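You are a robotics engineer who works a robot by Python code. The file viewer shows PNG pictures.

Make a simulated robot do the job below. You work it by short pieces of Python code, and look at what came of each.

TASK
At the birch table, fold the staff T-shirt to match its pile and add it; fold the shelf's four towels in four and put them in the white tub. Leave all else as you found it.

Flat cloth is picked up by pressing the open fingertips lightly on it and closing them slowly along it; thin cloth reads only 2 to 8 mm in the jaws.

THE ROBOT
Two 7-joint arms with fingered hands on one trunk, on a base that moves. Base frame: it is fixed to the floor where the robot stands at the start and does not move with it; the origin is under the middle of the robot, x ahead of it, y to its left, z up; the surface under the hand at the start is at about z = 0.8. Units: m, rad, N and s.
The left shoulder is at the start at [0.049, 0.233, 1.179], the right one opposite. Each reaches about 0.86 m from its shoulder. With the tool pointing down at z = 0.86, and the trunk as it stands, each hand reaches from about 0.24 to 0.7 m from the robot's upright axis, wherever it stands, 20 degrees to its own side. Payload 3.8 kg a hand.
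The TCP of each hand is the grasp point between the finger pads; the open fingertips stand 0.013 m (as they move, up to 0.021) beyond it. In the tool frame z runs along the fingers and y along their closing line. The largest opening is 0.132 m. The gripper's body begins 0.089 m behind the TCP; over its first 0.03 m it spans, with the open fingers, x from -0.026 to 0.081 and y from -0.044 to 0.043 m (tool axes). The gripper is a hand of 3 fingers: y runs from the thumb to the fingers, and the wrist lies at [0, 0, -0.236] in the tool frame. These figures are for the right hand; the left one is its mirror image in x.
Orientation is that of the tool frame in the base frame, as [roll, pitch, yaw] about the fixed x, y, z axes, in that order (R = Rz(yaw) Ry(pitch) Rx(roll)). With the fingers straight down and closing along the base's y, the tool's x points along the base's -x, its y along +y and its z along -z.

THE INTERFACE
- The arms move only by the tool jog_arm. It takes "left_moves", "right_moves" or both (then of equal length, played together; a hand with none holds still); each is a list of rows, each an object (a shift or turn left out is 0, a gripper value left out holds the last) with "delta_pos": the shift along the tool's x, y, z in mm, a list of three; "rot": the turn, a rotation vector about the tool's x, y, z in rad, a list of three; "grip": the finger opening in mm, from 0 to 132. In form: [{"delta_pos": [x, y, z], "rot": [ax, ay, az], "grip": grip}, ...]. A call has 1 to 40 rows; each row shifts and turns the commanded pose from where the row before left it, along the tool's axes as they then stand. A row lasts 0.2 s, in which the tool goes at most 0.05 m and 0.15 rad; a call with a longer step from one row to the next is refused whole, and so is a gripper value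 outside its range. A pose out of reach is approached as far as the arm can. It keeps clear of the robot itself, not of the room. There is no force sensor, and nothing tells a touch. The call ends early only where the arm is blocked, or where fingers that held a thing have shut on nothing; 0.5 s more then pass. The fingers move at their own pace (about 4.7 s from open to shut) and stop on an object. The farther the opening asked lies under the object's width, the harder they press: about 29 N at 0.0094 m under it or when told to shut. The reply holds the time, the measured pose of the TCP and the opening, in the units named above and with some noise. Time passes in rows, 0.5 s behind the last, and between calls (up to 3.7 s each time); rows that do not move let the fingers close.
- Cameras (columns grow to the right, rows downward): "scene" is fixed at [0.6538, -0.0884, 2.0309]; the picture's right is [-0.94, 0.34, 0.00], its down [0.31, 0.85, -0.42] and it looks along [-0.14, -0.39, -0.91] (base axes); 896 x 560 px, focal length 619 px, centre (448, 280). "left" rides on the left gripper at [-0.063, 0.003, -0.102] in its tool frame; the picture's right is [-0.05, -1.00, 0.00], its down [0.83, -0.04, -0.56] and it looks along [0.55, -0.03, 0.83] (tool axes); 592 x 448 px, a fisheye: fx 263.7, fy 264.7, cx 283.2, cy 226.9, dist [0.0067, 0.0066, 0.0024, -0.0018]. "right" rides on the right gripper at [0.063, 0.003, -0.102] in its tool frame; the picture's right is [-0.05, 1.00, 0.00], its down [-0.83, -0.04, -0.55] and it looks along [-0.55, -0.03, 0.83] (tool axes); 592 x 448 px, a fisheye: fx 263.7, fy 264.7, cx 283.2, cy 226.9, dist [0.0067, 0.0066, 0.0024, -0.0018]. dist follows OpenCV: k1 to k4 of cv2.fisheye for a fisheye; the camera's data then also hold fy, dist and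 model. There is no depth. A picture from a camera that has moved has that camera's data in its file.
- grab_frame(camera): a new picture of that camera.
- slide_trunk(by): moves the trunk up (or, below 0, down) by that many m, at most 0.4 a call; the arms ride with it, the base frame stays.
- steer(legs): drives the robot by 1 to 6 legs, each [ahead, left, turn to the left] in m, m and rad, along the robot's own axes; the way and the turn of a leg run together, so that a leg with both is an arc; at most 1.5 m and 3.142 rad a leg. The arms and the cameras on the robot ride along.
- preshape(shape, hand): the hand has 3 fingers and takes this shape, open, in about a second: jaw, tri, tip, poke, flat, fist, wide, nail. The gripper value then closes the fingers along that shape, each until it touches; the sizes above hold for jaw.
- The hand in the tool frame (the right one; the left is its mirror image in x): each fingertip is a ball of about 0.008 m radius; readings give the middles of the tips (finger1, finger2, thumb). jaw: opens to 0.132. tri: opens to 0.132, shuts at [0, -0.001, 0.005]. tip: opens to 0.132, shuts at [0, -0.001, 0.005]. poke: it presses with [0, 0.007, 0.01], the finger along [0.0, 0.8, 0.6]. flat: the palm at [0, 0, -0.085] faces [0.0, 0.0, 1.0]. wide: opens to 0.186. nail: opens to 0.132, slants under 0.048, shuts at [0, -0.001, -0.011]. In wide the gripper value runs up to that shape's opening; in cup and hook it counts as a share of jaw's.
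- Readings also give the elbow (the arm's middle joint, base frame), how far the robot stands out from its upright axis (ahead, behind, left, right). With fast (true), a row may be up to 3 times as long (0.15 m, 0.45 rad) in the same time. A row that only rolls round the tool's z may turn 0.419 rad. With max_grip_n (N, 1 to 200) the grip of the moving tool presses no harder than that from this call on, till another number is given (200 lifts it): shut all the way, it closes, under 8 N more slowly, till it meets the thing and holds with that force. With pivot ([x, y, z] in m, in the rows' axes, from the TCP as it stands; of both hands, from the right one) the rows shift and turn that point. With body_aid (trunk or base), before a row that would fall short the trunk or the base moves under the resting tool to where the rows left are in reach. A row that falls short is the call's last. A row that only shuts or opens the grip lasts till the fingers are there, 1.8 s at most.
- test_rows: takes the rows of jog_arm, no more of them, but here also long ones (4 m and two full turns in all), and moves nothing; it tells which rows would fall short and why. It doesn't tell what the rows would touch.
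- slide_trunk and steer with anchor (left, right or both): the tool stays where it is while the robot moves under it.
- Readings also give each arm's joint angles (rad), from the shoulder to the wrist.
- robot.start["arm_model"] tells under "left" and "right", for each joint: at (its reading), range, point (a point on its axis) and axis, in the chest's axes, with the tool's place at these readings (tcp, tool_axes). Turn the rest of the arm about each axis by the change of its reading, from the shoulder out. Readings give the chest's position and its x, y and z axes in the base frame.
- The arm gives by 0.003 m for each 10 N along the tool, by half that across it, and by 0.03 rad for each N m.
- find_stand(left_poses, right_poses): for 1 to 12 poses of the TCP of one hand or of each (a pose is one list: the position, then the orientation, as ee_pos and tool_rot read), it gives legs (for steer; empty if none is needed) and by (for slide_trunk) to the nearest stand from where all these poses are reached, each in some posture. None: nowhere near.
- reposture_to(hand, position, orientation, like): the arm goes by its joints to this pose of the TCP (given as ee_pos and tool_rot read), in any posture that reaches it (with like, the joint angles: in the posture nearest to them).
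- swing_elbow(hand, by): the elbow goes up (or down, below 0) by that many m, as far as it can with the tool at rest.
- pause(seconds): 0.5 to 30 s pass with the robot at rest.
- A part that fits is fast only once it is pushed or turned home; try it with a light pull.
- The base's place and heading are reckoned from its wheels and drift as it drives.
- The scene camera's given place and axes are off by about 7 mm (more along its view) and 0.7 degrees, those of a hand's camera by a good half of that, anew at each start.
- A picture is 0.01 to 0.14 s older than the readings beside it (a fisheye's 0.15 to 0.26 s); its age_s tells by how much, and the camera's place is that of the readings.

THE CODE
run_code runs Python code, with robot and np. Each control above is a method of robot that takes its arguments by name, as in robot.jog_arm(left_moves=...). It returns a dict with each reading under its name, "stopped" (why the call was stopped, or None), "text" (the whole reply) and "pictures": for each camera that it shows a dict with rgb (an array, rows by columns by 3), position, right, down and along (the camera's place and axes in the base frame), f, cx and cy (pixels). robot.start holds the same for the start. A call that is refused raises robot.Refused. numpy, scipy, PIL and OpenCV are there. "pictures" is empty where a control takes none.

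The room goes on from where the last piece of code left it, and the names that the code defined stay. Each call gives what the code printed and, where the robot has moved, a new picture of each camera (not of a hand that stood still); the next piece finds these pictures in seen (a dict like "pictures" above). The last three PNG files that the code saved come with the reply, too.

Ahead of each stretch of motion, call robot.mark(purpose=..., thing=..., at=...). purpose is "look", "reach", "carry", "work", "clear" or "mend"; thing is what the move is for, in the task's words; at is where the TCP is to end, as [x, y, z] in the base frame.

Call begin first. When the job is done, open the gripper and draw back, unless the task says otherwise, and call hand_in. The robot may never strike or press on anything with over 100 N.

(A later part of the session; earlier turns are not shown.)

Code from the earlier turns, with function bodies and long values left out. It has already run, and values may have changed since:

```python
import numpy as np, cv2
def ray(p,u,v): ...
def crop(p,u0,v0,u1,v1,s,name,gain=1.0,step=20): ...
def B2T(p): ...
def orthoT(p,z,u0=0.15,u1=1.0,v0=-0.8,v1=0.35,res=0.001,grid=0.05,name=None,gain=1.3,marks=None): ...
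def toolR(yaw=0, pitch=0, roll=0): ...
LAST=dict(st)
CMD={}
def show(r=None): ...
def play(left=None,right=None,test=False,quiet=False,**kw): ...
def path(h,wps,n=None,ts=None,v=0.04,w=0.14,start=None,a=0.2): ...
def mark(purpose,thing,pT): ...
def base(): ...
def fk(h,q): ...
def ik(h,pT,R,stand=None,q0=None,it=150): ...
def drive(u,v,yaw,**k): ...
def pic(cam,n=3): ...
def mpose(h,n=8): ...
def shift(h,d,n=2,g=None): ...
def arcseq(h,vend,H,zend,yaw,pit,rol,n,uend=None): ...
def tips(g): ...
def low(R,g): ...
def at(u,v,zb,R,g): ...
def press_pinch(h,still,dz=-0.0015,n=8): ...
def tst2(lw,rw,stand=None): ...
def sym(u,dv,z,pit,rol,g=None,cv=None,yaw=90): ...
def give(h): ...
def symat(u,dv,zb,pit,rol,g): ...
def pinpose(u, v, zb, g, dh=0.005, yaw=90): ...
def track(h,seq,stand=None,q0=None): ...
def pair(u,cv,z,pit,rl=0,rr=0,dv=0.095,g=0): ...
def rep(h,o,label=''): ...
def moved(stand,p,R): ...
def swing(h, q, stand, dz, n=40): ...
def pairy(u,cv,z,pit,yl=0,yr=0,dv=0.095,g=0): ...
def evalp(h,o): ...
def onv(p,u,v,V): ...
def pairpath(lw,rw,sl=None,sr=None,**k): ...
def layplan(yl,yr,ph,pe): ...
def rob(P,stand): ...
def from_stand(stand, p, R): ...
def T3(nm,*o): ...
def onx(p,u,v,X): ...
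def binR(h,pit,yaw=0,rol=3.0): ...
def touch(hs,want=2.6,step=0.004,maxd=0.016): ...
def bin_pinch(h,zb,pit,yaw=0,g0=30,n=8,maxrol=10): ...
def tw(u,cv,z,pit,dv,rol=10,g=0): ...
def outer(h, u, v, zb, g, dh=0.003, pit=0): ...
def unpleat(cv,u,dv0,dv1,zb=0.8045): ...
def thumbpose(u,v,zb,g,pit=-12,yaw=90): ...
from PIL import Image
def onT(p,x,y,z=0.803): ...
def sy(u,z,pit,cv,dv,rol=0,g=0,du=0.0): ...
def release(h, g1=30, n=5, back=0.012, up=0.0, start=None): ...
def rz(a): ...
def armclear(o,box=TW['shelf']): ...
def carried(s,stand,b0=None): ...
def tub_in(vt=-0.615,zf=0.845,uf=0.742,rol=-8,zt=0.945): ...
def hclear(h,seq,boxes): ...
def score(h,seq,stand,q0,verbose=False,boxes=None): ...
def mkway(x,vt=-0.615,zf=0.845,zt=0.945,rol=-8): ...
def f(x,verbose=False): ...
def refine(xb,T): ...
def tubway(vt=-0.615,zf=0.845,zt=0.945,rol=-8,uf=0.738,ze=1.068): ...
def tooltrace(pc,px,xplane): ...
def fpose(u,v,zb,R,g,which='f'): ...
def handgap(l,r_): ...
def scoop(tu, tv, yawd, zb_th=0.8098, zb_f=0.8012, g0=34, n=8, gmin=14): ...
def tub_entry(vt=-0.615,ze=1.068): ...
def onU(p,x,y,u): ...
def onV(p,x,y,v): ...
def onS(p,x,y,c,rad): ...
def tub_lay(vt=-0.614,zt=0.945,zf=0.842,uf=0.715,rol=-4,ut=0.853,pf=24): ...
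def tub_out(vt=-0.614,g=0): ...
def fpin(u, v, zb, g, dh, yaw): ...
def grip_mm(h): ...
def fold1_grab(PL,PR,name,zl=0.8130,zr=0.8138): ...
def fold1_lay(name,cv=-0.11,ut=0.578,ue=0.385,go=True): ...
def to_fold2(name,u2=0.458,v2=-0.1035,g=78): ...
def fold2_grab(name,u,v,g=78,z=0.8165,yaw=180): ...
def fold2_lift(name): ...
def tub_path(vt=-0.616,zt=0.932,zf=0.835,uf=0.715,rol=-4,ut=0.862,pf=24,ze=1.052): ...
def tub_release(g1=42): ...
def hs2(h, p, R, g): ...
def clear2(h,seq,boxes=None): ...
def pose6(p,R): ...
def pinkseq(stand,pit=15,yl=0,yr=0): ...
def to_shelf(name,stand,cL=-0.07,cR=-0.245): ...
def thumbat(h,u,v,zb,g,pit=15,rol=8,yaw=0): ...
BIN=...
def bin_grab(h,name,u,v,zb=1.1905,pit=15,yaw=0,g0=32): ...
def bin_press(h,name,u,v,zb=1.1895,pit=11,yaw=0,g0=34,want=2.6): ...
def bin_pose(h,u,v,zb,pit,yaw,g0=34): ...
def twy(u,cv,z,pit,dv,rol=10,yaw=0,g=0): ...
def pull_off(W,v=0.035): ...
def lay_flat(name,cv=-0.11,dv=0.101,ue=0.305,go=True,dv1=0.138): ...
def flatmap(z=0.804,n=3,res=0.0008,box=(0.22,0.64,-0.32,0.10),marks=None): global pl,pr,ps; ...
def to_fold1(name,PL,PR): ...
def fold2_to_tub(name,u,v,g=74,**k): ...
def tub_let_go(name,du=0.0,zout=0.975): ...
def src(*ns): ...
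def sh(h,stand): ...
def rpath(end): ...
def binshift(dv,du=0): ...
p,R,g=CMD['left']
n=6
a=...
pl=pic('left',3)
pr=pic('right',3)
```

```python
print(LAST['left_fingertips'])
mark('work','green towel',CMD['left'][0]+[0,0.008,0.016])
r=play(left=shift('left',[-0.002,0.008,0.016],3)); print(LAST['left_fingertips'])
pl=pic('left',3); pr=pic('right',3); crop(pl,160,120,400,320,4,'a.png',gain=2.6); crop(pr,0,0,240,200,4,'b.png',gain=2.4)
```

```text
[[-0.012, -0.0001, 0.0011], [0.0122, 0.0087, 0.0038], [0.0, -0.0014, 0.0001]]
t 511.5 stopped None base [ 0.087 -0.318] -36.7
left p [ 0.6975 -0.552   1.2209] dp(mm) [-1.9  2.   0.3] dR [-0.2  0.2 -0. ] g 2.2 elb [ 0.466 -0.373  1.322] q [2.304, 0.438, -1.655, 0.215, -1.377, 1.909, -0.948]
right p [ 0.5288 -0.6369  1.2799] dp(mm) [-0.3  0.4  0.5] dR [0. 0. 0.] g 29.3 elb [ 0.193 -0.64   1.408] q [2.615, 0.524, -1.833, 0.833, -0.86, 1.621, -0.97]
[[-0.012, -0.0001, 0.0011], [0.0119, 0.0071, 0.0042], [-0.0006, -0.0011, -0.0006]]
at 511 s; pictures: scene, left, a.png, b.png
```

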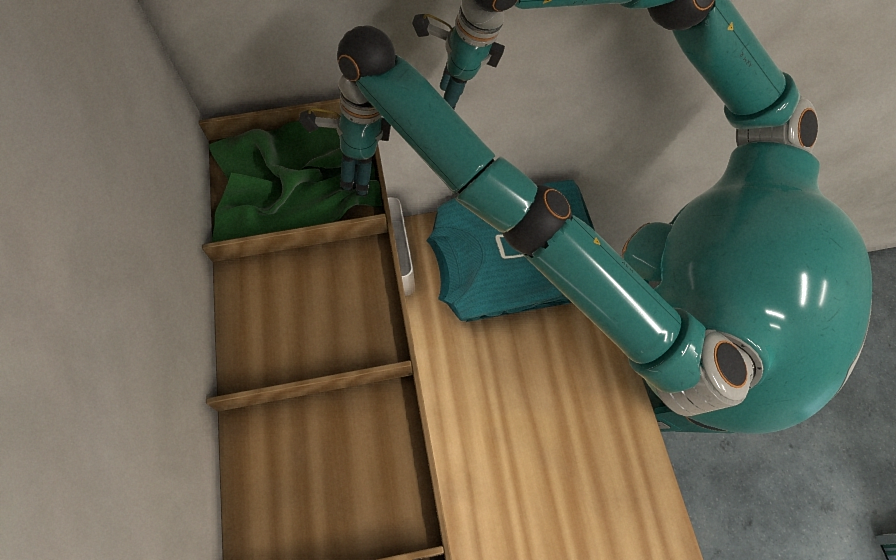

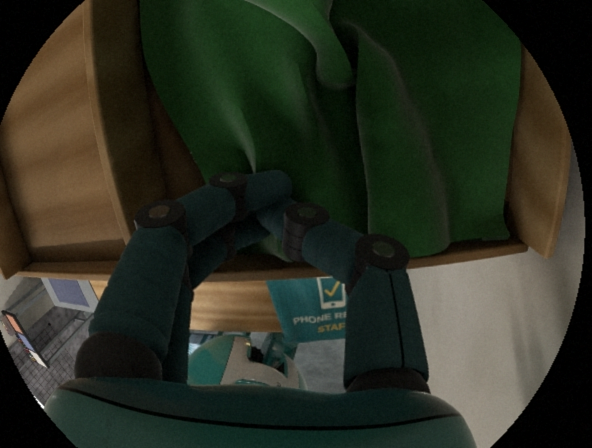

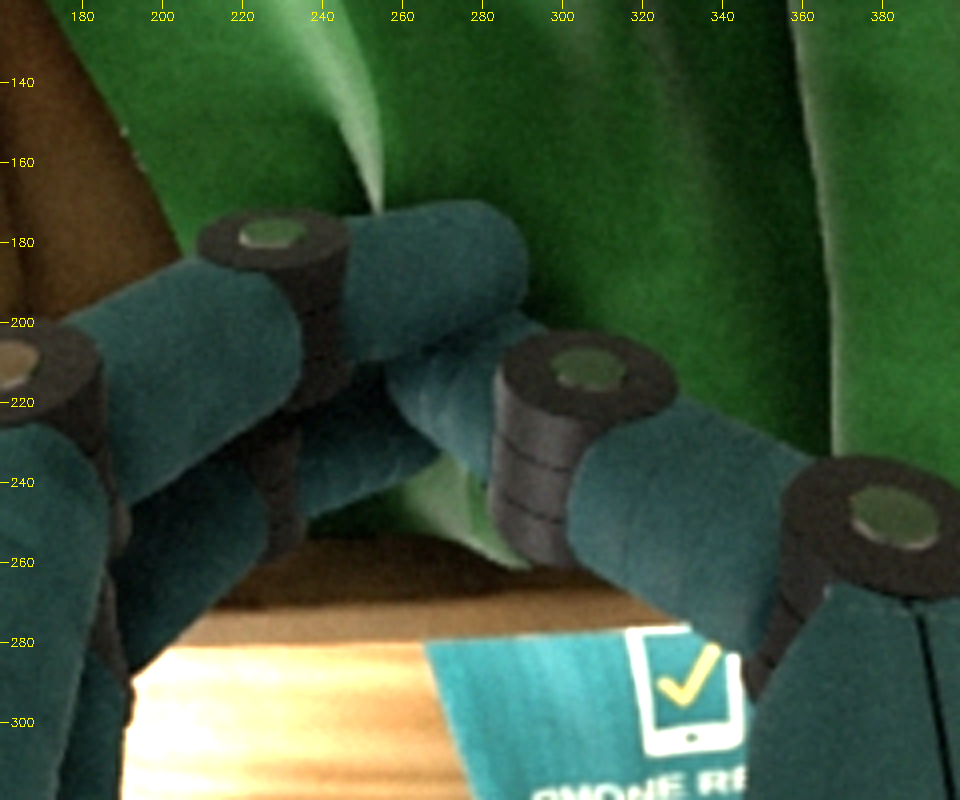

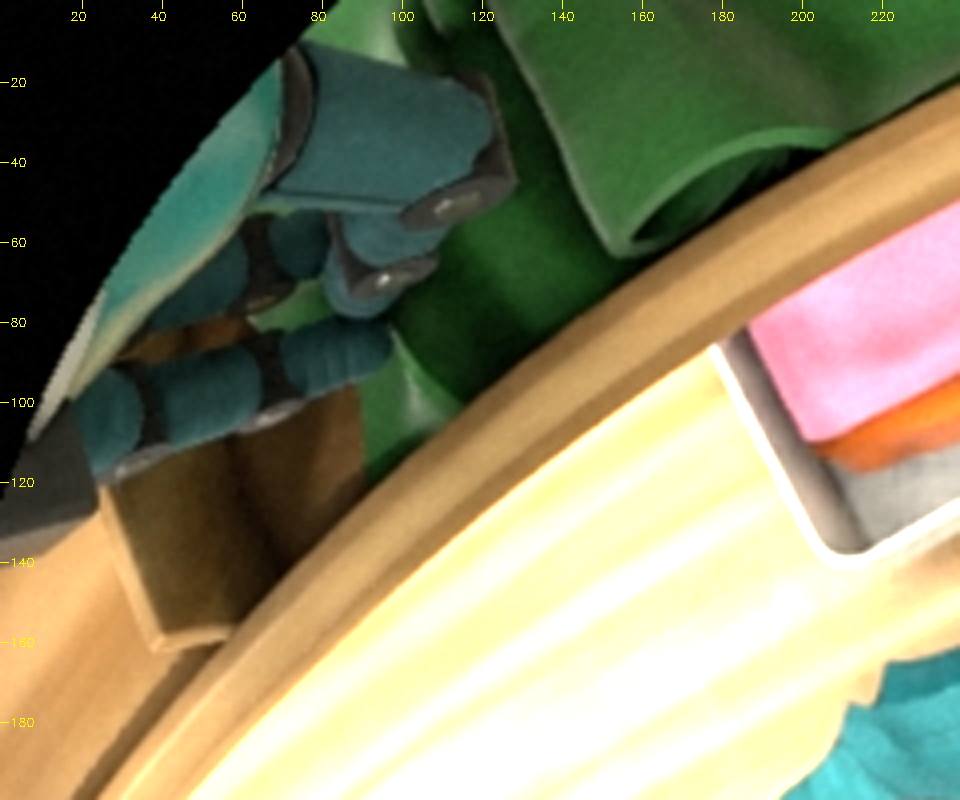

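```python
qL=np.array(LAST['left_joint angles']); qR=np.array(LAST['right_joint angles']); b1=base()
HL=(np.array([0.685,-0.408,1.264]),rz(-14)@toolR(0,20,-9),0)
p0=CMD['left'][0]
l=path('left',[(p0+[-0.003,0.012,0.03],binR('left',14,-12,4),0),([0.692,-0.49,1.266],rz(-13)@toolR(0,17,-2),0),HL],v=0.022)
HR=(np.array([0.60,-0.612,1.282]),rz(-12)@toolR(180,24,0),34)
r_=path('right',[(CMD['right'][0]+[0.008,0.003,0],CMD['right'][1],30),HR],ts=[0.45,1],n=len(l))
print(len(l),'gap',handgap(l,r_)); clear2('left',l,BIN); clear2('right',r_,BIN)
ol=track('left',l); orr=track('right',r_); rep('left',ol); rep('right',orr)
def simdrive(h,pose,q,s0,s1,n=12):
    o=[]
    for t in np.linspace(0,1,n):
        st=np.array(s0)*(1-t)+np.array(s1)*t; q,e,pts=ik(h,pose[0],pose[1],st,q,it=40); o.append((q.copy(),e,pts))
    return o
for S2 in[(0.098,-0.29,-8),(0.098,-0.30,-10),(0.098,-0.31,-8),(0.098,-0.31,-12),(0.098,-0.32,-10),(0.098,-0.28,-12)]:
    a=simdrive('left',HL,ol[-1][0],b1,S2); b=simdrive('right',HR,orr[-1][0],b1,S2)
    G=bin_pose('right',0.70,-0.61,1.1895,11,0)
    c=track('right',path('right',[(G[0]+[-0.02,0,0.06],G[1],34),G],start=HR),S2,b[-1][0])
    print(S2,'L err',round(max(x[1] for x in a),4),'q4',a[-1][0][3].round(2),'| R elb vmin',round(min(x[2][3][1] for x in b),3),'reach err',round(c[-1][1],4),'q4',c[-1][0][3].round(2),'elb',c[-1][2][3].round(3))
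```

```text
10 gap 0.066
left 10 {'lip': (0.024, 0, 5), 'd0': (0.334, 9, 7), 'd1': (0.109, 9, 7), 'd2': (0.012, 4, 5), 'd3': (0.099, 0, 15)}
right 10 {'lip': (0.064, 9, 13), 'd0': (0.546, 9, 15), 'd1': (0.318, 9, 15), 'd2': (0.112, 9, 14), 'd3': (0.087, 9, 5)}
    left maxerr 0.0968 elb vmin -0.384 zmin 1.33 end elb [ 0.49 -0.31  1.36] wr vmin -0.569 margins [0.55 0.79 0.46 0.02 1.48 0.03 1.76]
    right maxerr 0.0003 elb vmin -0.64 zmin 1.38 end elb [ 0.23 -0.61  1.38] wr vmin -0.61 margins [0.35 0.76 0.73 0.55 1.96 0.38 1.75]
(0.098, -0.29, -8) L err 0.0968 q4 0.05 | R elb vmin -0.713 reach err 0.0001 q4 0.73 elb [ 0.368 -0.629  1.356]
(0.098, -0.3, -10) L err 0.0968 q4 0.05 | R elb vmin -0.712 reach err 0.0001 q4 0.64 elb [ 0.369 -0.624  1.35 ]
(0.098, -0.31, -8) L err 0.0968 q4 0.05 | R elb vmin -0.724 reach err 0.0001 q4 0.75 elb [ 0.369 -0.642  1.358]
(0.098, -0.31, -12) L err 0.0968 q4 0.05 | R elb vmin -0.712 reach err 0.0 q4 0.53 elb [ 0.371 -0.615  1.341]
(0.098, -0.32, -10) L err 0.0968 q4 0.05 | R elb vmin -0.723 reach err 0.0001 q4 0.66 elb [ 0.37  -0.636  1.352]
(0.098, -0.28, -12) L err 0.0968 q4 0.05 | R elb vmin -0.695 reach err 0.0 q4 0.47 elb [ 0.373 -0.594  1.335]
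at 511 s; pictures: none, as the robot has not moved
```

```python
t=play(left=l,right=r_,test=True)
# distance shoulder -> wrist as a function of q4
for q4 in(0.05,0.15,0.215,0.3,0.35,0.4,0.5,0.6):
    q=qL.copy(); q[3]=q4; p,R,pts,axs=fk('left',q); print(q4,np.linalg.norm(pts[5]-pts[1]).round(4),end=' | ')
print()
for x in ol: print(x[0].round(2),round(x[1],4))
```

```text
test 10 rows, step 1 : every row is in reach
left fingertips at the last pose, as now bent (base frame): [[0.619, -0.519, 1.267], [0.602, -0.505, 1.255], [0.608, -0.515, 1.265]]
right fingertips at the last pose, as now bent (base frame): [[0.495, -0.728, 1.282], [0.475, -0.72, 1.273], [0.502, -0.681, 1.278]]
0.05 0.6212 | 0.15 0.6226 | 0.215 0.6227 | 0.3 0.6218 | 0.35 0.6208 | 0.4 0.6194 | 0.5 0.6153 | 0.6 0.6098 | 
[ 2.31  0.43 -1.65  0.19 -1.38  1.91 -0.96] 0.0004
[ 2.34  0.39 -1.66  0.05 -1.38  1.92 -1.04] 0.0042
[ 2.36  0.42 -1.66  0.05 -1.37  1.92 -1.05] 0.0143
[ 2.37  0.45 -1.68  0.05 -1.34  1.93 -1.08] 0.0279
[ 2.38  0.49 -1.7   0.05 -1.3   1.94 -1.11] 0.043
[ 2.39  0.53 -1.74  0.05 -1.25  1.95 -1.13] 0.0563
[ 2.4   0.57 -1.8   0.05 -1.19  1.96 -1.16] 0.069
[ 2.4   0.61 -1.87  0.05 -1.1   1.97 -1.19] 0.0813
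[ 2.41  0.65 -1.98  0.05 -0.98  1.98 -1.22] 0.0921
[ 2.41  0.66 -2.11  0.05 -0.85  1.98 -1.24] 0.0968
at 511 s; pictures: scene
```

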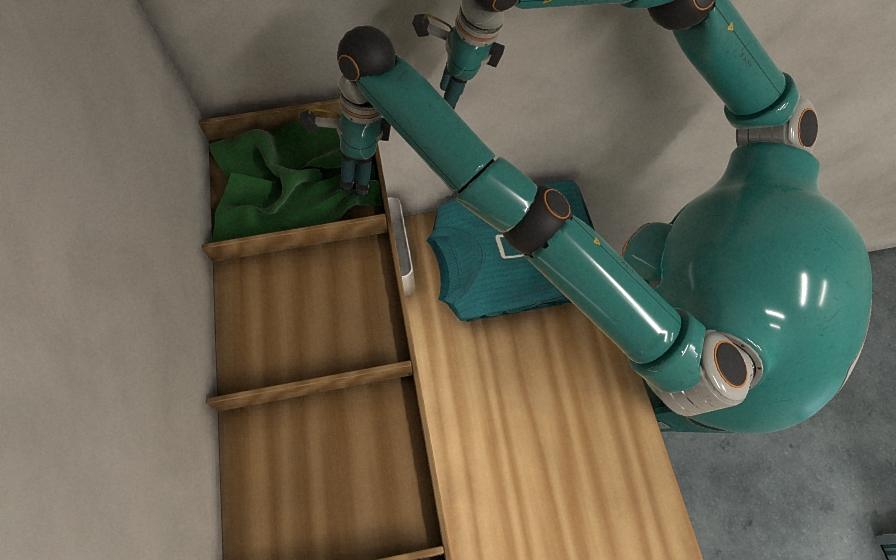

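```python
qL2=qL.copy(); qL2[3]=0.4
res=[]
for hl in[(np.array([0.685,-0.408,1.264]),rz(-14)@toolR(0,20,-9),0),(np.array([0.68,-0.40,1.262]),rz(-14)@toolR(0,24,-12),0)]:
  l=path('left',[(p0+[-0.003,0.012,0.03],binR('left',14,-12,4),0),([0.692,-0.49,1.266],rz(-13)@toolR(0,17,-2),0),hl],v=0.022)
  ol=track('left',l,None,qL2)
  for S2 in[(0.098,-0.27,-8),(0.098,-0.27,-11),(0.098,-0.285,-11),(0.098,-0.26,-11),(0.098,-0.275,-13)]:
    a=simdrive('left',hl,ol[-1][0],b1,S2)
    s=f'{S2} L err {max(x[1] for x in a):.4f} q4 {a[-1][0][3]:.2f}'
    for hv,hu in((-0.60,0.605),(-0.57,0.612),(-0.55,0.617)):
        HR=(np.array([hu,hv,1.282]),rz(-12)@toolR(180,24,0),34)
        r_=path('right',[(CMD['right'][0]+[0.008,0.003,0],CMD['right'][1],30),HR],ts=[0.45,1],n=len(l)); orr=track('right',r_)
        b=simdrive('right',HR,orr[-1][0],b1,S2); G=bin_pose('right',0.70,-0.61,1.1895,11,0)
        c=track('right',path('right',[(G[0]+[-0.02,0,0.06],G[1],34),G],start=HR),S2,b[-1][0])
        s+=f' | {hv}: gap {handgap(l,r_)} q4 {orr[-1][0][3]:.2f} elb {min(x[2][3][1] for x in b):.3f} e {c[-1][1]:.4f} q4 {c[-1][0][3]:.2f}'
    print(s)
```

```text
(0.098, -0.27, -8) L err 0.0968 q4 0.05 | -0.6: gap 0.066 q4 0.52 elb -0.693 e 0.0001 q4 0.69 | -0.57: gap 0.066 q4 0.43 elb -0.676 e 0.0001 q4 0.69 | -0.55: gap 0.064 q4 0.25 elb -0.664 e 0.0001 q4 0.69
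(0.098, -0.27, -11) L err 0.0968 q4 0.05 | -0.6: gap 0.066 q4 0.52 elb -0.684 e 0.0001 q4 0.52 | -0.57: gap 0.066 q4 0.43 elb -0.667 e 0.0002 q4 0.52 | -0.55: gap 0.064 q4 0.25 elb -0.655 e 0.0002 q4 0.52
(0.098, -0.285, -11) L err 0.0968 q4 0.05 | -0.6: gap 0.066 q4 0.52 elb -0.693 e 0.0003 q4 0.56 | -0.57: gap 0.066 q4 0.43 elb -0.675 e 0.0002 q4 0.56 | -0.55: gap 0.064 q4 0.25 elb -0.662 e 0.0002 q4 0.56
(0.098, -0.26, -11) L err 0.0968 q4 0.05 | -0.6: gap 0.066 q4 0.52 elb -0.679 e 0.0000 q4 0.49 | -0.57: gap 0.066 q4 0.43 elb -0.662 e 0.0000 q4 0.49 | -0.55: gap 0.064 q4 0.25 elb -0.650 e 0.0000 q4 0.49
(0.098, -0.275, -13) L err 0.0968 q4 0.05 | -0.6: gap 0.066 q4 0.52 elb -0.681 e 0.0001 q4 0.34 | -0.57: gap 0.066 q4 0.43 elb -0.664 e 0.0001 q4 0.34 | -0.55: gap 0.064 q4 0.25 elb -0.651 e 0.0001 q4 0.05
(0.098, -0.27, -8) L err 0.1174 q4 0.05 | -0.6: gap 0.066 q4 0.52 elb -0.693 e 0.0001 q4 0.69 | -0.57: gap 0.066 q4 0.42 elb -0.676 e 0.0001 q4 0.69 | -0.55: gap 0.066 q4 0.25 elb -0.664 e 0.0001 q4 0.69
(0.098, -0.27, -11) L err 0.1174 q4 0.05 | -0.6: gap 0.066 q4 0.52 elb -0.684 e 0.0001 q4 0.52 | -0.57: gap 0.066 q4 0.42 elb -0.667 e 0.0002 q4 0.52 | -0.55: gap 0.066 q4 0.25 elb -0.655 e 0.0002 q4 0.52
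(0.098, -0.285, -11) L err 0.1174 q4 0.05 | -0.6: gap 0.066 q4 0.52 elb -0.693 e 0.0003 q4 0.56 | -0.57: gap 0.066 q4 0.42 elb -0.675 e 0.0002 q4 0.56 | -0.55: gap 0.066 q4 0.25 elb -0.662 e 0.0002 q4 0.56
(0.098, -0.26, -11) L err 0.1174 q4 0.05 | -0.6: gap 0.066 q4 0.52 elb -0.678 e 0.0000 q4 0.49 | -0.57: gap 0.066 q4 0.42 elb -0.662 e 0.0000 q4 0.49 | -0.55: gap 0.066 q4 0.25 elb -0.650 e 0.0000 q4 0.49
(0.098, -0.275, -13) L err 0.1174 q4 0.05 | -0.6: gap 0.066 q4 0.52 elb -0.681 e 0.0001 q4 0.34 | -0.57: gap 0.066 q4 0.42 elb -0.664 e 0.0001 q4 0.34 | -0.55: gap 0.066 q4 0.25 elb -0.651 e 0.0001 q4 0.05
at 511 s; pictures: none, as the robot has not moved
```

```python
def track(h,seq,stand=None,q0=None):
    q=np.array(q0 if q0 is not None else LAST[h+'_joint angles'],float); out=[]
    for p,R,g in seq:
        q=q.copy(); q[3]=max(q[3],0.4)
        q,e,pts=ik(h,p,R,stand,q,it=40); out.append((q.copy(),e,pts))
    return out
for hl in[(np.array([0.685,-0.408,1.264]),rz(-14)@toolR(0,20,-9),0),(np.array([0.68,-0.40,1.262]),rz(-14)@toolR(0,24,-12),0)]:
  l=path('left',[(p0+[-0.003,0.012,0.03],binR('left',14,-12,4),0),([0.692,-0.49,1.266],rz(-13)@toolR(0,17,-2),0),hl],v=0.022)
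  ol=track('left',l); rep('left',ol)
  for S2 in[(0.098,-0.27,-11),(0.098,-0.285,-11),(0.098,-0.26,-11),(0.098,-0.25,-10)]:
    a=simdrive('left',hl,ol[-1][0],b1,S2)
    s=f'{S2} L err {max(x[1] for x in a):.4f} q4 {a[-1][0][3]:.2f}'
    for hv,hu in((-0.58,0.605),(-0.555,0.608)):
      for sw in(0,0.02):
        HR=(np.array([hu,hv,1.282]),rz(-12)@toolR(180,24,0),34)
        r_=path('right',[(CMD['right'][0]+[0.008,0.003,0],CMD['right'][1],30),HR],ts=[0.45,1],n=len(l)); orr=track('right',r_,None,swing('right',qR,None,sw) if sw else qR)
        b=simdrive('right',HR,orr[-1][0],b1,S2); G=bin_pose('right',0.70,-0.61,1.1895,11,0)
        c=track('right',path('right',[(G[0]+[-0.02,0,0.06],G[1],34),G],start=HR),S2,b[-1][0])
        s+=f' | {hv},{sw}: elb {min(x[2][3][1] for x in b):.3f} q1 {b[-1][0][0]:.2f} q4 {c[-1][0][3]:.2f}'
    print(s)
```

```text
left maxerr 0.0004 elb vmin -0.374 zmin 1.33 end elb [ 0.53 -0.1   1.35] wr vmin -0.569 margins [0.58 0.83 0.91 0.16 1.48 0.1  2.04]
(0.098, -0.27, -11) L err 0.0001 q4 0.71 | -0.58,0: elb -0.676 q1 2.71 q4 0.52 | -0.58,0.02: elb -0.625 q1 2.95 q4 0.51 | -0.555,0: elb -0.662 q1 2.71 q4 0.52 | -0.555,0.02: elb -0.611 q1 2.95 q4 0.51
(0.098, -0.285, -11) L err 0.0001 q4 0.80 | -0.58,0: elb -0.684 q1 2.72 q4 0.56 | -0.58,0.02: elb -0.634 q1 2.95 q4 0.55 | -0.555,0: elb -0.669 q1 2.72 q4 0.56 | -0.555,0.02: elb -0.619 q1 2.95 q4 0.55
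(0.098, -0.26, -11) L err 0.0001 q4 0.65 | -0.58,0: elb -0.670 q1 2.70 q4 0.49 | -0.58,0.02: elb -0.619 q1 2.95 q4 0.48 | -0.555,0: elb -0.657 q1 2.71 q4 0.49 | -0.555,0.02: elb -0.605 q1 2.95 q4 0.48
(0.098, -0.25, -10) L err 0.0003 q4 0.50 | -0.58,0: elb -0.667 q1 2.71 q4 0.53 | -0.58,0.02: elb -0.621 q1 2.95 q4 0.53 | -0.555,0: elb -0.655 q1 2.72 q4 0.53 | -0.555,0.02: elb -0.607 q1 2.95 q4 0.53
    left maxerr 0.0006 elb vmin -0.374 zmin 1.33 end elb [ 0.53 -0.07  1.35] wr vmin -0.57 margins [0.57 0.83 0.91 0.16 1.48 0.1  2.04]
(0.098, -0.27, -11) L err 0.0001 q4 0.99 | -0.58,0: elb -0.676 q1 2.71 q4 0.52 | -0.58,0.02: elb -0.625 q1 2.95 q4 0.51 | -0.555,0: elb -0.662 q1 2.71 q4 0.52 | -0.555,0.02: elb -0.611 q1 2.95 q4 0.51
(0.098, -0.285, -11) L err 0.0001 q4 1.05 | -0.58,0: elb -0.684 q1 2.72 q4 0.56 | -0.58,0.02: elb -0.634 q1 2.95 q4 0.55 | -0.555,0: elb -0.669 q1 2.72 q4 0.56 | -0.555,0.02: elb -0.619 q1 2.95 q4 0.55
(0.098, -0.26, -11) L err 0.0001 q4 0.95 | -0.58,0: elb -0.670 q1 2.70 q4 0.49 | -0.58,0.02: elb -0.619 q1 2.95 q4 0.48 | -0.555,0: elb -0.657 q1 2.71 q4 0.49 | -0.555,0.02: elb -0.605 q1 2.95 q4 0.48
(0.098, -0.25, -10) L err 0.0001 q4 0.87 | -0.58,0: elb -0.667 q1 2.71 q4 0.53 | -0.58,0.02: elb -0.621 q1 2.95 q4 0.53 | -0.555,0: elb -0.655 q1 2.72 q4 0.53 | -0.555,0.02: elb -0.607 q1 2.95 q4 0.53
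at 511 s; pictures: none, as the robot has not moved
```

```python
HL=(np.array([0.68,-0.402,1.262]),rz(-14)@toolR(0,23,-11),0)
HR=(np.array([0.607,-0.552,1.282]),rz(-12)@toolR(180,24,0),34)
l=path('left',[(p0+[-0.004,0.014,0.028],binR('left',14,-12,4),0),([0.69,-0.49,1.266],rz(-13)@toolR(0,17,-2),0),HL],v=0.02)
r_=path('right',[(CMD['right'][0]+[0.008,0.003,0],CMD['right'][1],30),HR],ts=[0.45,1],n=len(l))
print(len(l),'gap',handgap(l,r_)); clear2('left',l,BIN); rep('right',track('right',r_))
t=play(left=l,right=r_,test=True)
if 'every row' in t['text']:
    mark('work','green towel',HL[0]); r=play(left=l,right=r_); print(LAST['left_fingertips'])
    pl=pic('left',4); pr=pic('right',4)
    Image.fromarray(np.hstack([orthoT(p,1.196,0.62,0.86,-0.74,-0.36,0.0006,gain=2.4) for p in(pl,pr)])).save('o.png'); crop(pl,160,120,400,320,4,'a.png',gain=2.2); crop(pr,0,0,300,220,3,'b.png',gain=2.2)
```

```text
11 gap 0.066
left 11 {'lip': (0.024, 0, 5), 'd0': (0.326, 10, 7), 'd1': (0.1, 10, 7), 'd2': (0.012, 4, 5), 'd3': (0.099, 0, 15)}
    right maxerr 0.0003 elb vmin -0.64 zmin 1.38 end elb [ 0.24 -0.57  1.38] wr vmin -0.61 margins [0.35 0.65 0.73 0.49 1.97 0.37 1.83]
test 11 rows, step 1 : every row is in reach
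left fingertips at the last pose, as now bent (base frame): [[0.615, -0.512, 1.266], [0.598, -0.499, 1.253], [0.604, -0.509, 1.263]]
right fingertips at the last pose, as now bent (base frame): [[0.512, -0.67, 1.282], [0.491, -0.662, 1.273], [0.518, -0.622, 1.278]]
t 514.6 stopped None base [ 0.087 -0.318] -36.7
left p [ 0.6799 -0.4017  1.2618] dp(mm) [-0.1  0.3 -0.2] dR [-0.1  0.2  0.2] g 2.1 elb [ 0.529 -0.079  1.347] q [2.375, 1.407, -1.478, 1.571, -1.318, 1.625, -0.44]
right p [ 0.6072 -0.5514  1.282 ] dp(mm) [0.2 0.6 0. ] dR [ 0.1  0.1 -0.1] g 33.1 elb [ 0.243 -0.569  1.376] q [2.583, 0.237, -1.735, 0.503, -0.913, 1.538, -1.18]
[[-0.012, -0.0001, 0.0011], [0.0119, 0.0071, 0.0042], [-0.0006, -0.0011, -0.0006]]
at 515 s; pictures: scene, right, left, o.png, a.png, b.png
```

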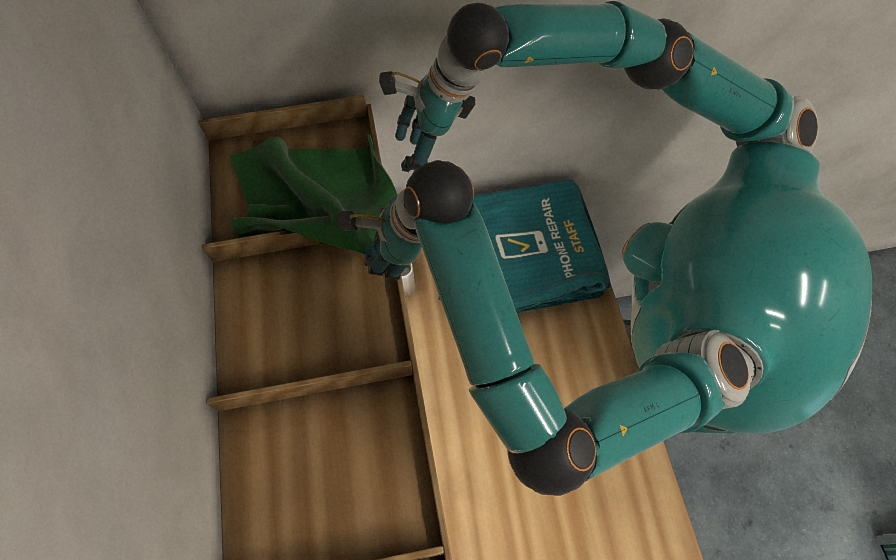

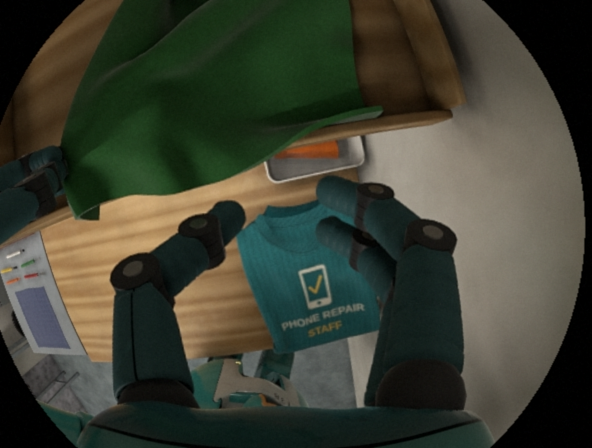

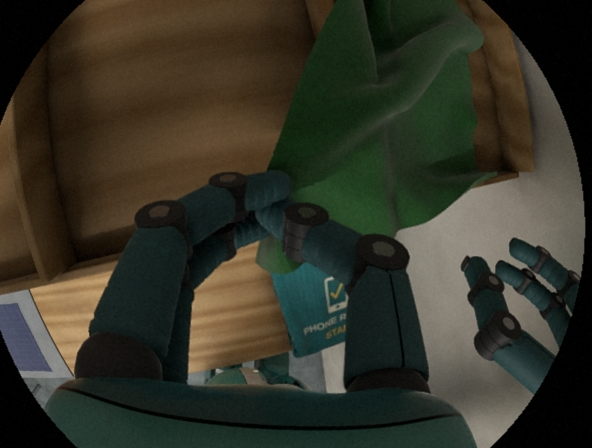

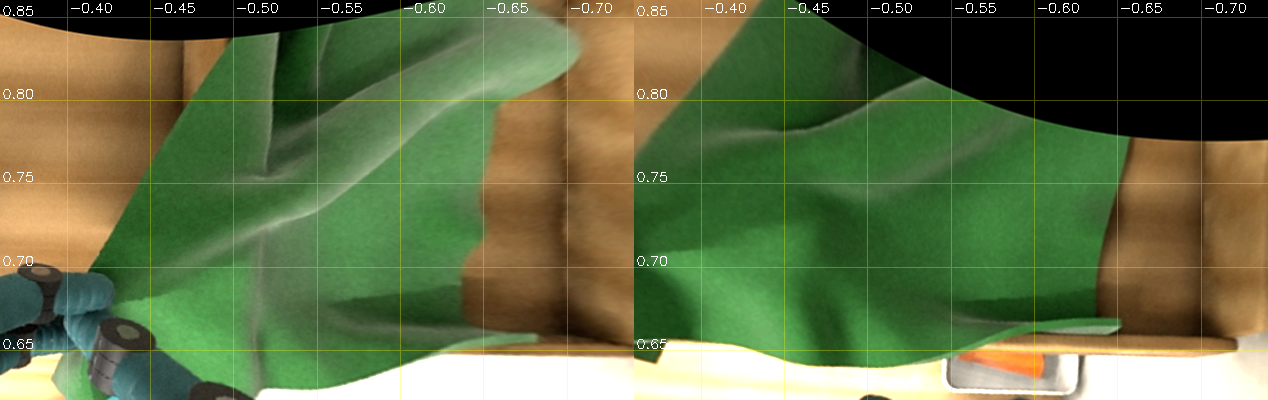

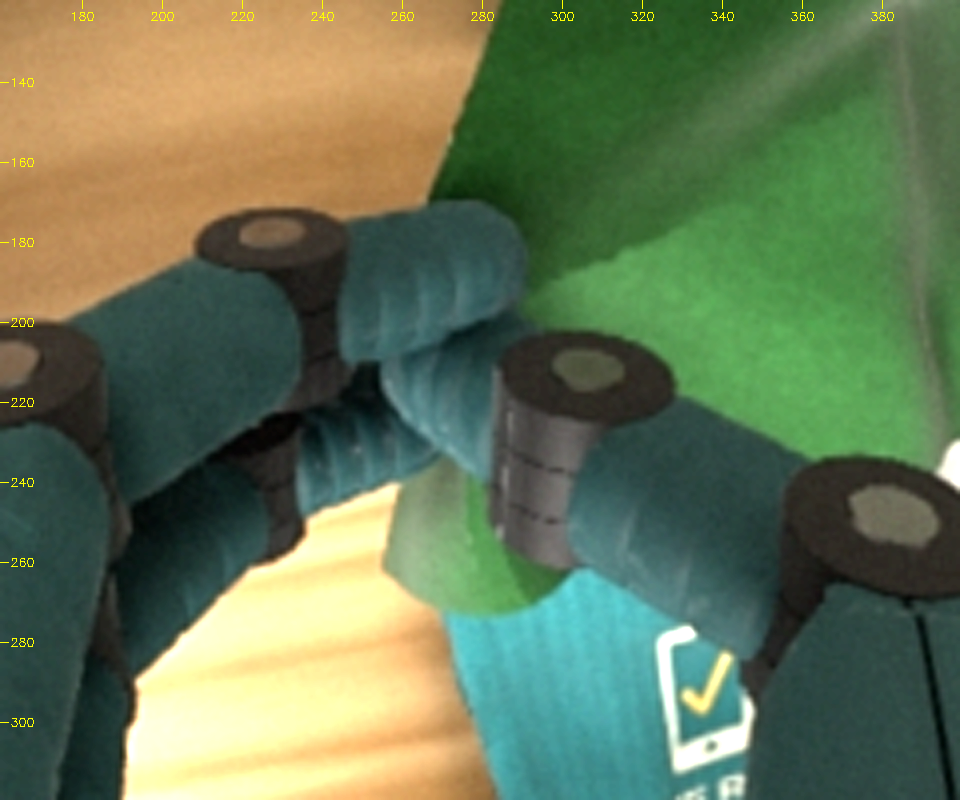

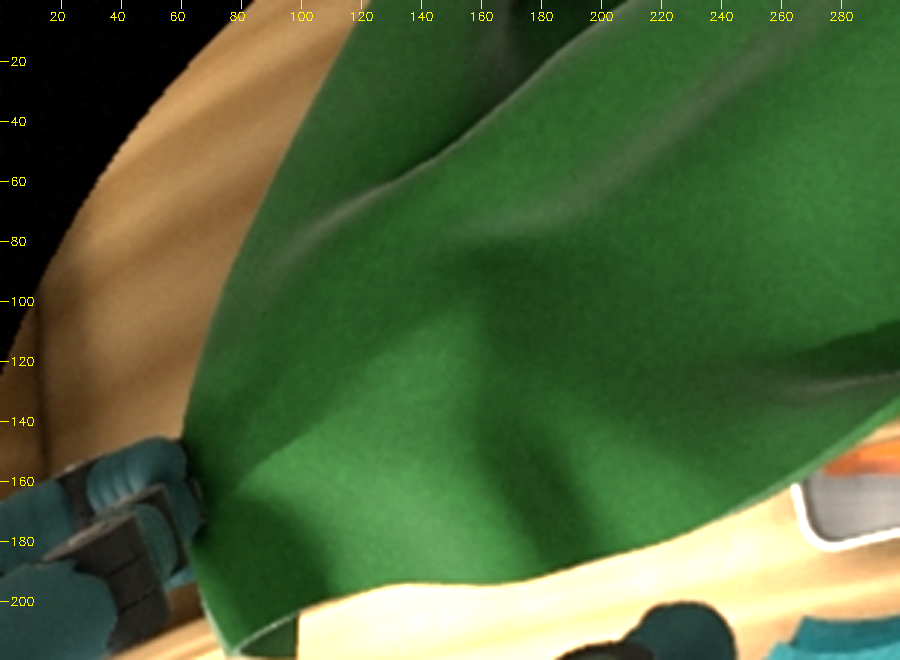

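```python
pl=pic('left',6); pr=pic('right',6); ps=pic('scene',6)
crop(pr,270,70,420,180,7,'a.png',gain=2.4,step=10); crop(pl,410,130,530,240,7,'b.png',gain=2.4,step=10); crop(ps,330,110,420,220,8,'c.png',gain=2.2,step=10)
```

```text
at 515 s; pictures: a.png, b.png, c.png
```

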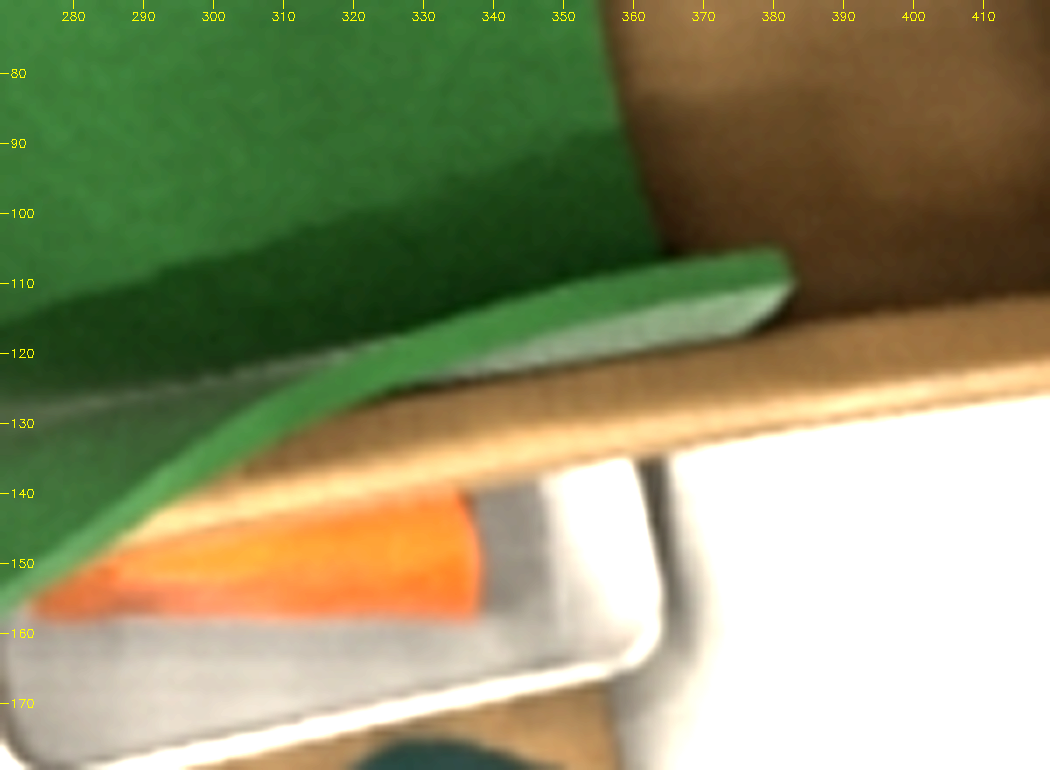

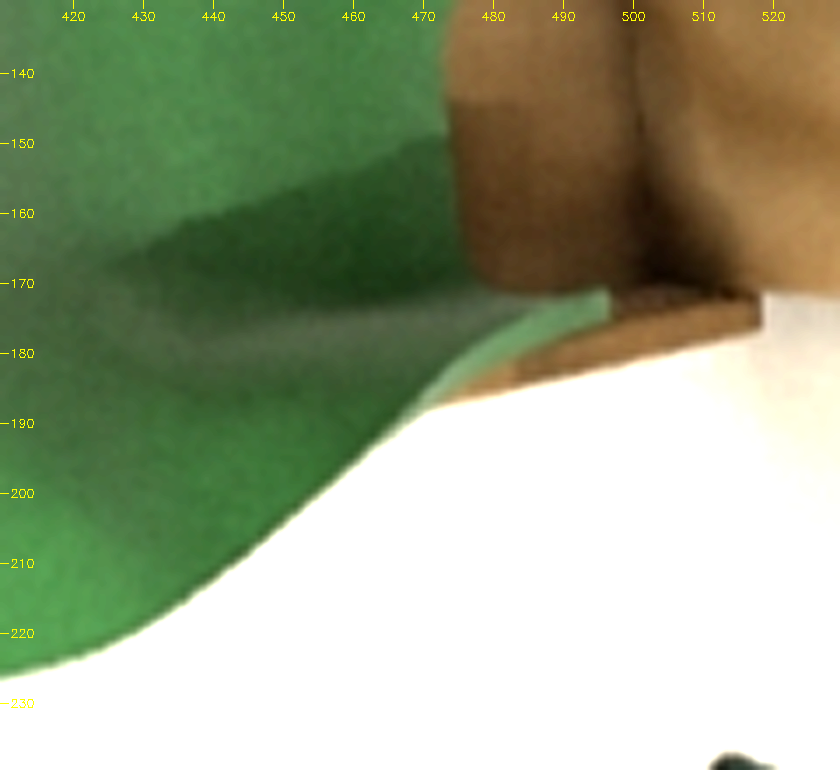

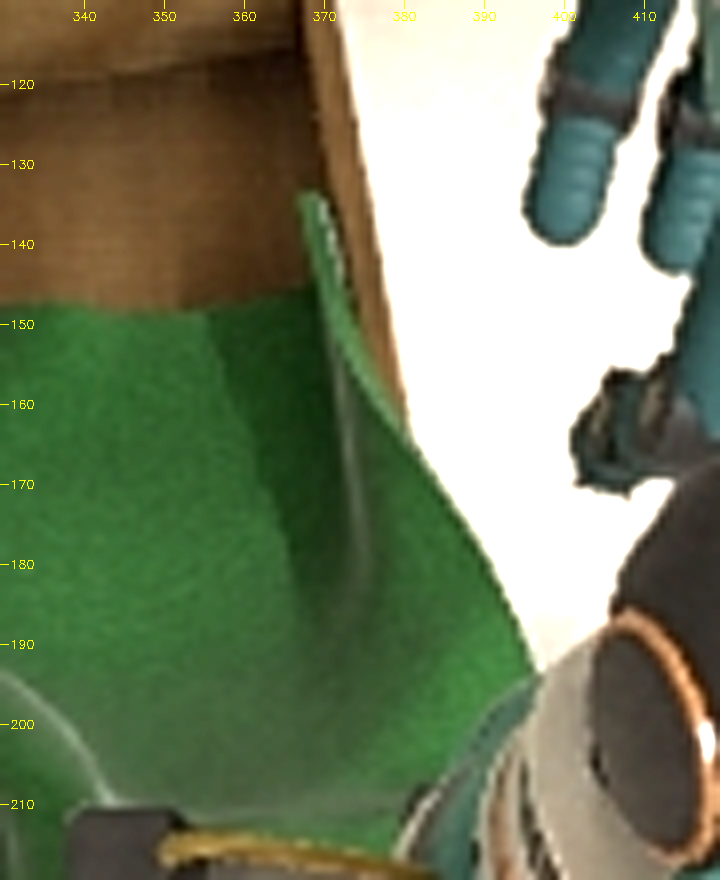

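```python
C=T3('corner',(pr,382,107.5),(pl,496.5,173))
T3('corner+scene',(pr,382,107.5),(ps,368.5,133.5))
T3('lip end top',(pl,518.5,174),(pr,453,113))
for px in[(370,108.5),(350,112.5),(330,119),(310,128),(290,143)]:
    best=[]
    for z in np.arange(1.21,1.26,0.001):
        P=onT(pr,*px,z); best.append((z,P))
    # distance to the edge line seen by the left camera
    E=np.array([(496.5,173),(487,175),(480,179),(474,184),(469,189),(460,196),(450,204),(440,212.5),(430,219.5)])
    Ed=np.vstack([np.linspace(E[i],E[i+1],20) for i in range(len(E)-1)])
    o=B2T(pl['position']); D=np.array([B2T(ray(pl,*e)) for e in Ed]); D/=np.linalg.norm(D,axis=1)[:,None]
    dd=[np.linalg.norm(np.cross(D,P-o),axis=1).min() for z,P in best]; i=int(np.argmin(dd)); print(px,best[i][1].round(4),round(dd[i],4))
print(onT(pr,363.5,103,1.196).round(4),onT(pl,477,168,1.196).round(4))
print('lip back',onT(pr,375,117.5,1.219).round(4),'front',onT(pr,375,127.5,1.219).round(4))
```

```text
corner [ 0.6626 -0.6416  1.221 ] [0.0008 0.0008]
corner+scene [ 0.6708 -0.661   1.1752] [0.0002 0.0002]
lip end top [ 0.6526 -0.7126  1.2113] [0.0016 0.0016]
(370, 108.5) [ 0.6629 -0.6324  1.219 ] 0.0003
(350, 112.5) [ 0.6622 -0.6159  1.221 ] 0.0001
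(330, 119) [ 0.6599 -0.5996  1.224 ] 0.0002
(310, 128) [ 0.6562 -0.5839  1.227 ] 0.0002
(290, 143) [ 0.6497 -0.5682  1.224 ] 0.0002
[ 0.6732 -0.637   1.196 ] [ 0.6677 -0.6398  1.196 ]
lip back [ 0.6556 -0.6343  1.219 ] front [ 0.6482 -0.6322  1.219 ]
at 515 s; pictures: none, as the robot has not moved
```

```python
qL=np.array(LAST['left_joint angles']); qR=np.array(LAST['right_joint angles']); b1=base()
S2=(0.098,-0.243,-9.5)
a=simdrive('left',CMD['left'],qL,b1,S2); b=simdrive('right',CMD['right'],qR,b1,S2); rep('left',a); rep('right',b)
G=bin_pose('right',0.70,-0.595,1.1895,11,0); c=track('right',path('right',[(G[0]+[-0.02,0,0.06],G[1],34),G]),S2,b[-1][0]); rep('right',c); print(c[-1][0].round(2))
if min(x[2][3][1] for x in b)>-0.657 and max(x[1] for x in a+c)<0.001:
    mark('reach','green towel',[0.70,-0.595,1.205]); r=drive(*S2,anchor='both')
    pl=pic('left',5); pr=pic('right',5)
    Image.fromarray(np.hstack([orthoT(pr,z,0.62,0.80,-0.74,-0.44,0.0004,grid=0.02,gain=2.4) for z in(1.196,1.219)])).save('o.png')
```

```text
left maxerr 0.0001 elb vmin -0.116 zmin 1.35 end elb [ 0.44 -0.12  1.36] wr vmin -0.339 margins [0.57 0.86 1.09 0.71 1.54 0.38 2.25]
    right maxerr 0.0001 elb vmin -0.654 zmin 1.38 end elb [ 0.25 -0.65  1.42] wr vmin -0.532 margins [0.27 0.65 0.59 0.49 1.78 0.48 1.83]
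    right maxerr 0.0003 elb vmin -0.641 zmin 1.34 end elb [ 0.37 -0.58  1.34] wr vmin -0.581 margins [0.34 1.1  0.6  0.37 1.82 0.22 1.42]
[ 2.33  0.76 -1.94  0.59 -0.99  1.63 -1.5 ]
t 519.0 stopped None base [ 0.095 -0.245] -9.6
left p [ 0.6782 -0.4036  1.2629] dp(mm) [0. 0. 0.] dR [0. 0. 0.] g 2.1 elb [ 0.439 -0.116  1.357] q [2.391, 0.464, -1.408, 0.75, -1.267, 1.518, -0.757]
right p [ 0.6063 -0.5536  1.2823] dp(mm) [0. 0. 0.] dR [0. 0. 0.] g 33.2 elb [ 0.25  -0.652  1.419] q [2.705, 1.114, -1.995, 1.363, -1.065, 1.454, -0.874]
at 519 s; pictures: scene, o.png
```

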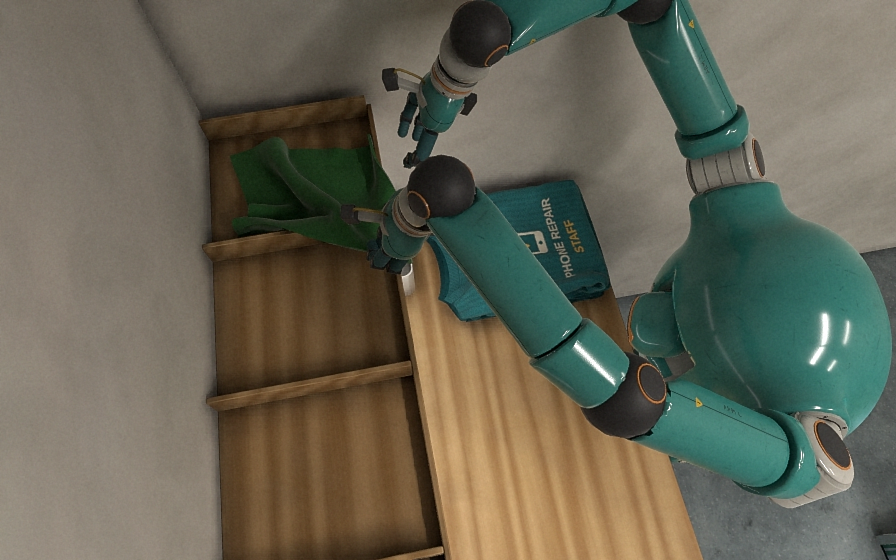

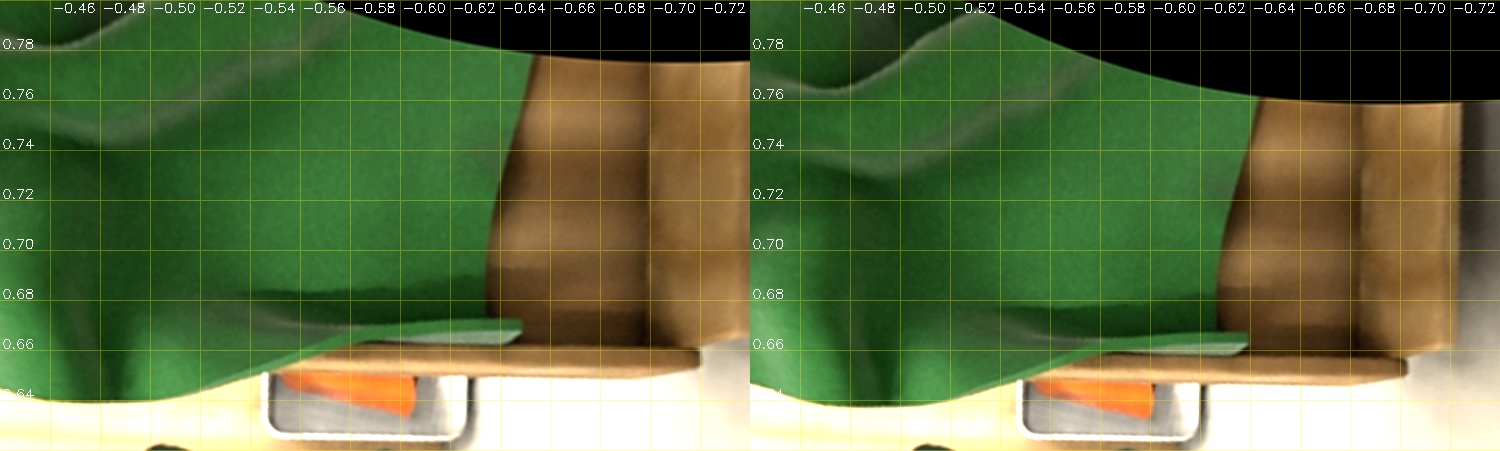

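```python
q=bin_pose('right',0.698,-0.593,1.192,11,0)
a=path('right',[(q[0]+[-0.025,0.01,0.058],binR('right',17,-4,2),34),(q[0]+[0.001,0,0.016],q[1],34),q],v=0.028)
clear2('right',a,BIN); print('gap',handgap([CMD['left']]*len(a),a)); rep('right',track('right',a))
st=[bin_pose('right',0.698+0.026*(i+1)/6,-0.593,1.192,11+9*(i+1)/6,0) for i in range(6)]
rep('right',track('right',a+st))
t=play(right=a+st,test=True)
if 'every row' in t['text']:
    mark('reach','green towel',q[0]); r=play(right=a); print('give',give('right'))
```

```text
right 7 {'lip': (0.015, 6, 10), 'd0': (0.492, 0, 15), 'd1': (0.265, 0, 15), 'd2': (0.049, 6, 15), 'd3': (0.053, 6, 11)}
gap 0.072
    right maxerr 0.0001 elb vmin -0.645 zmin 1.34 end elb [ 0.37 -0.58  1.34] wr vmin -0.579 margins [0.3  1.1  0.58 0.41 1.81 0.31 1.44]
    right maxerr 0.0003 elb vmin -0.645 zmin 1.34 end elb [ 0.35 -0.6   1.35] wr vmin -0.579 margins [0.3  1.1  0.58 0.41 1.81 0.31 1.44]
test 13 rows, step 1 : every row is in reach
right fingertips at the last pose, as now bent (base frame): [[0.624, -0.731, 1.208], [0.602, -0.728, 1.199], [0.621, -0.679, 1.2]]
t 521.1 stopped None base [ 0.095 -0.245] -9.6
left p [ 0.6782 -0.4029  1.2621] dp(mm) [-0.   0.7 -0.8] dR [-0.1  0.   0.1] g 2.1 elb [ 0.439 -0.116  1.357] q [2.389, 0.464, -1.408, 0.75, -1.267, 1.518, -0.756]
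right p [ 0.6976 -0.5921  1.2072] dp(mm) [-0.4  0.9  1.8] dR [ 0. -0.  0.] g 33.5 elb [ 0.369 -0.58   1.343] q [2.325, 0.75, -1.916, 0.567, -1.005, 1.651, -1.503]
give 1.7854971120996321
at 521 s; pictures: scene, right
```

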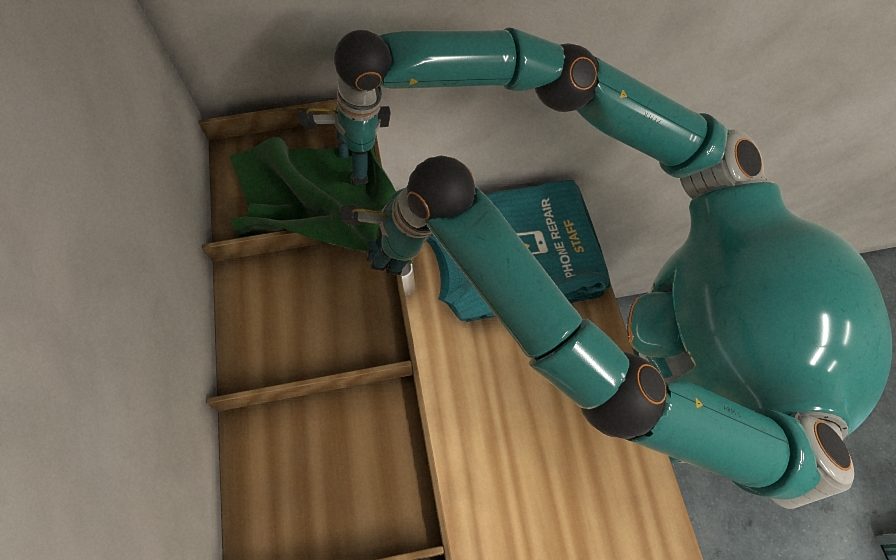

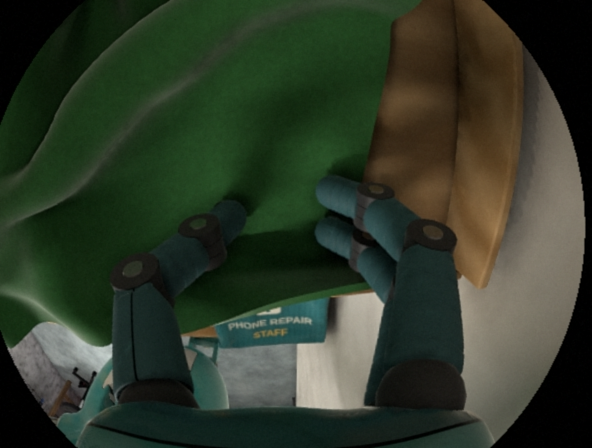

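```python
up1=bin_pose('right',0.722,-0.593,1.203,19,0); up2=bin_pose('right',0.708,-0.593,1.209,14,0); up3=bin_pose('right',0.701,-0.593,1.205,11.5,0)
mark('work','green towel',st[-1][0]); r=play(right=st+[st[-1],up1,up2,up3])
pl=pic('left',4); pr=pic('right',4)
Image.fromarray(np.hstack([orthoT(p,1.196,0.62,0.80,-0.72,-0.44,0.0004,grid=0.02,gain=2.6,marks=[CMD['right'][0]+CMD['right'][1]@t for t in tips(34)]) for p in(pr,pl)])).save('o.png')
```

```text
t 524.2 stopped None base [ 0.095 -0.245] -9.6
left p [ 0.6783 -0.4034  1.2627] dp(mm) [ 0.1  0.2 -0.2] dR [0.  0.  0.1] g 2.1 elb [ 0.439 -0.116  1.357] q [2.391, 0.464, -1.408, 0.75, -1.267, 1.518, -0.756]
right p [ 0.7004 -0.5932  1.2178] dp(mm) [-0.6 -0.2 -0.7] dR [-0.1 -0.   0.3] g 33.5 elb [ 0.375 -0.568  1.341] q [2.32, 0.71, -1.901, 0.469, -1.021, 1.686, -1.55]
at 524 s; pictures: scene, right, o.png
```

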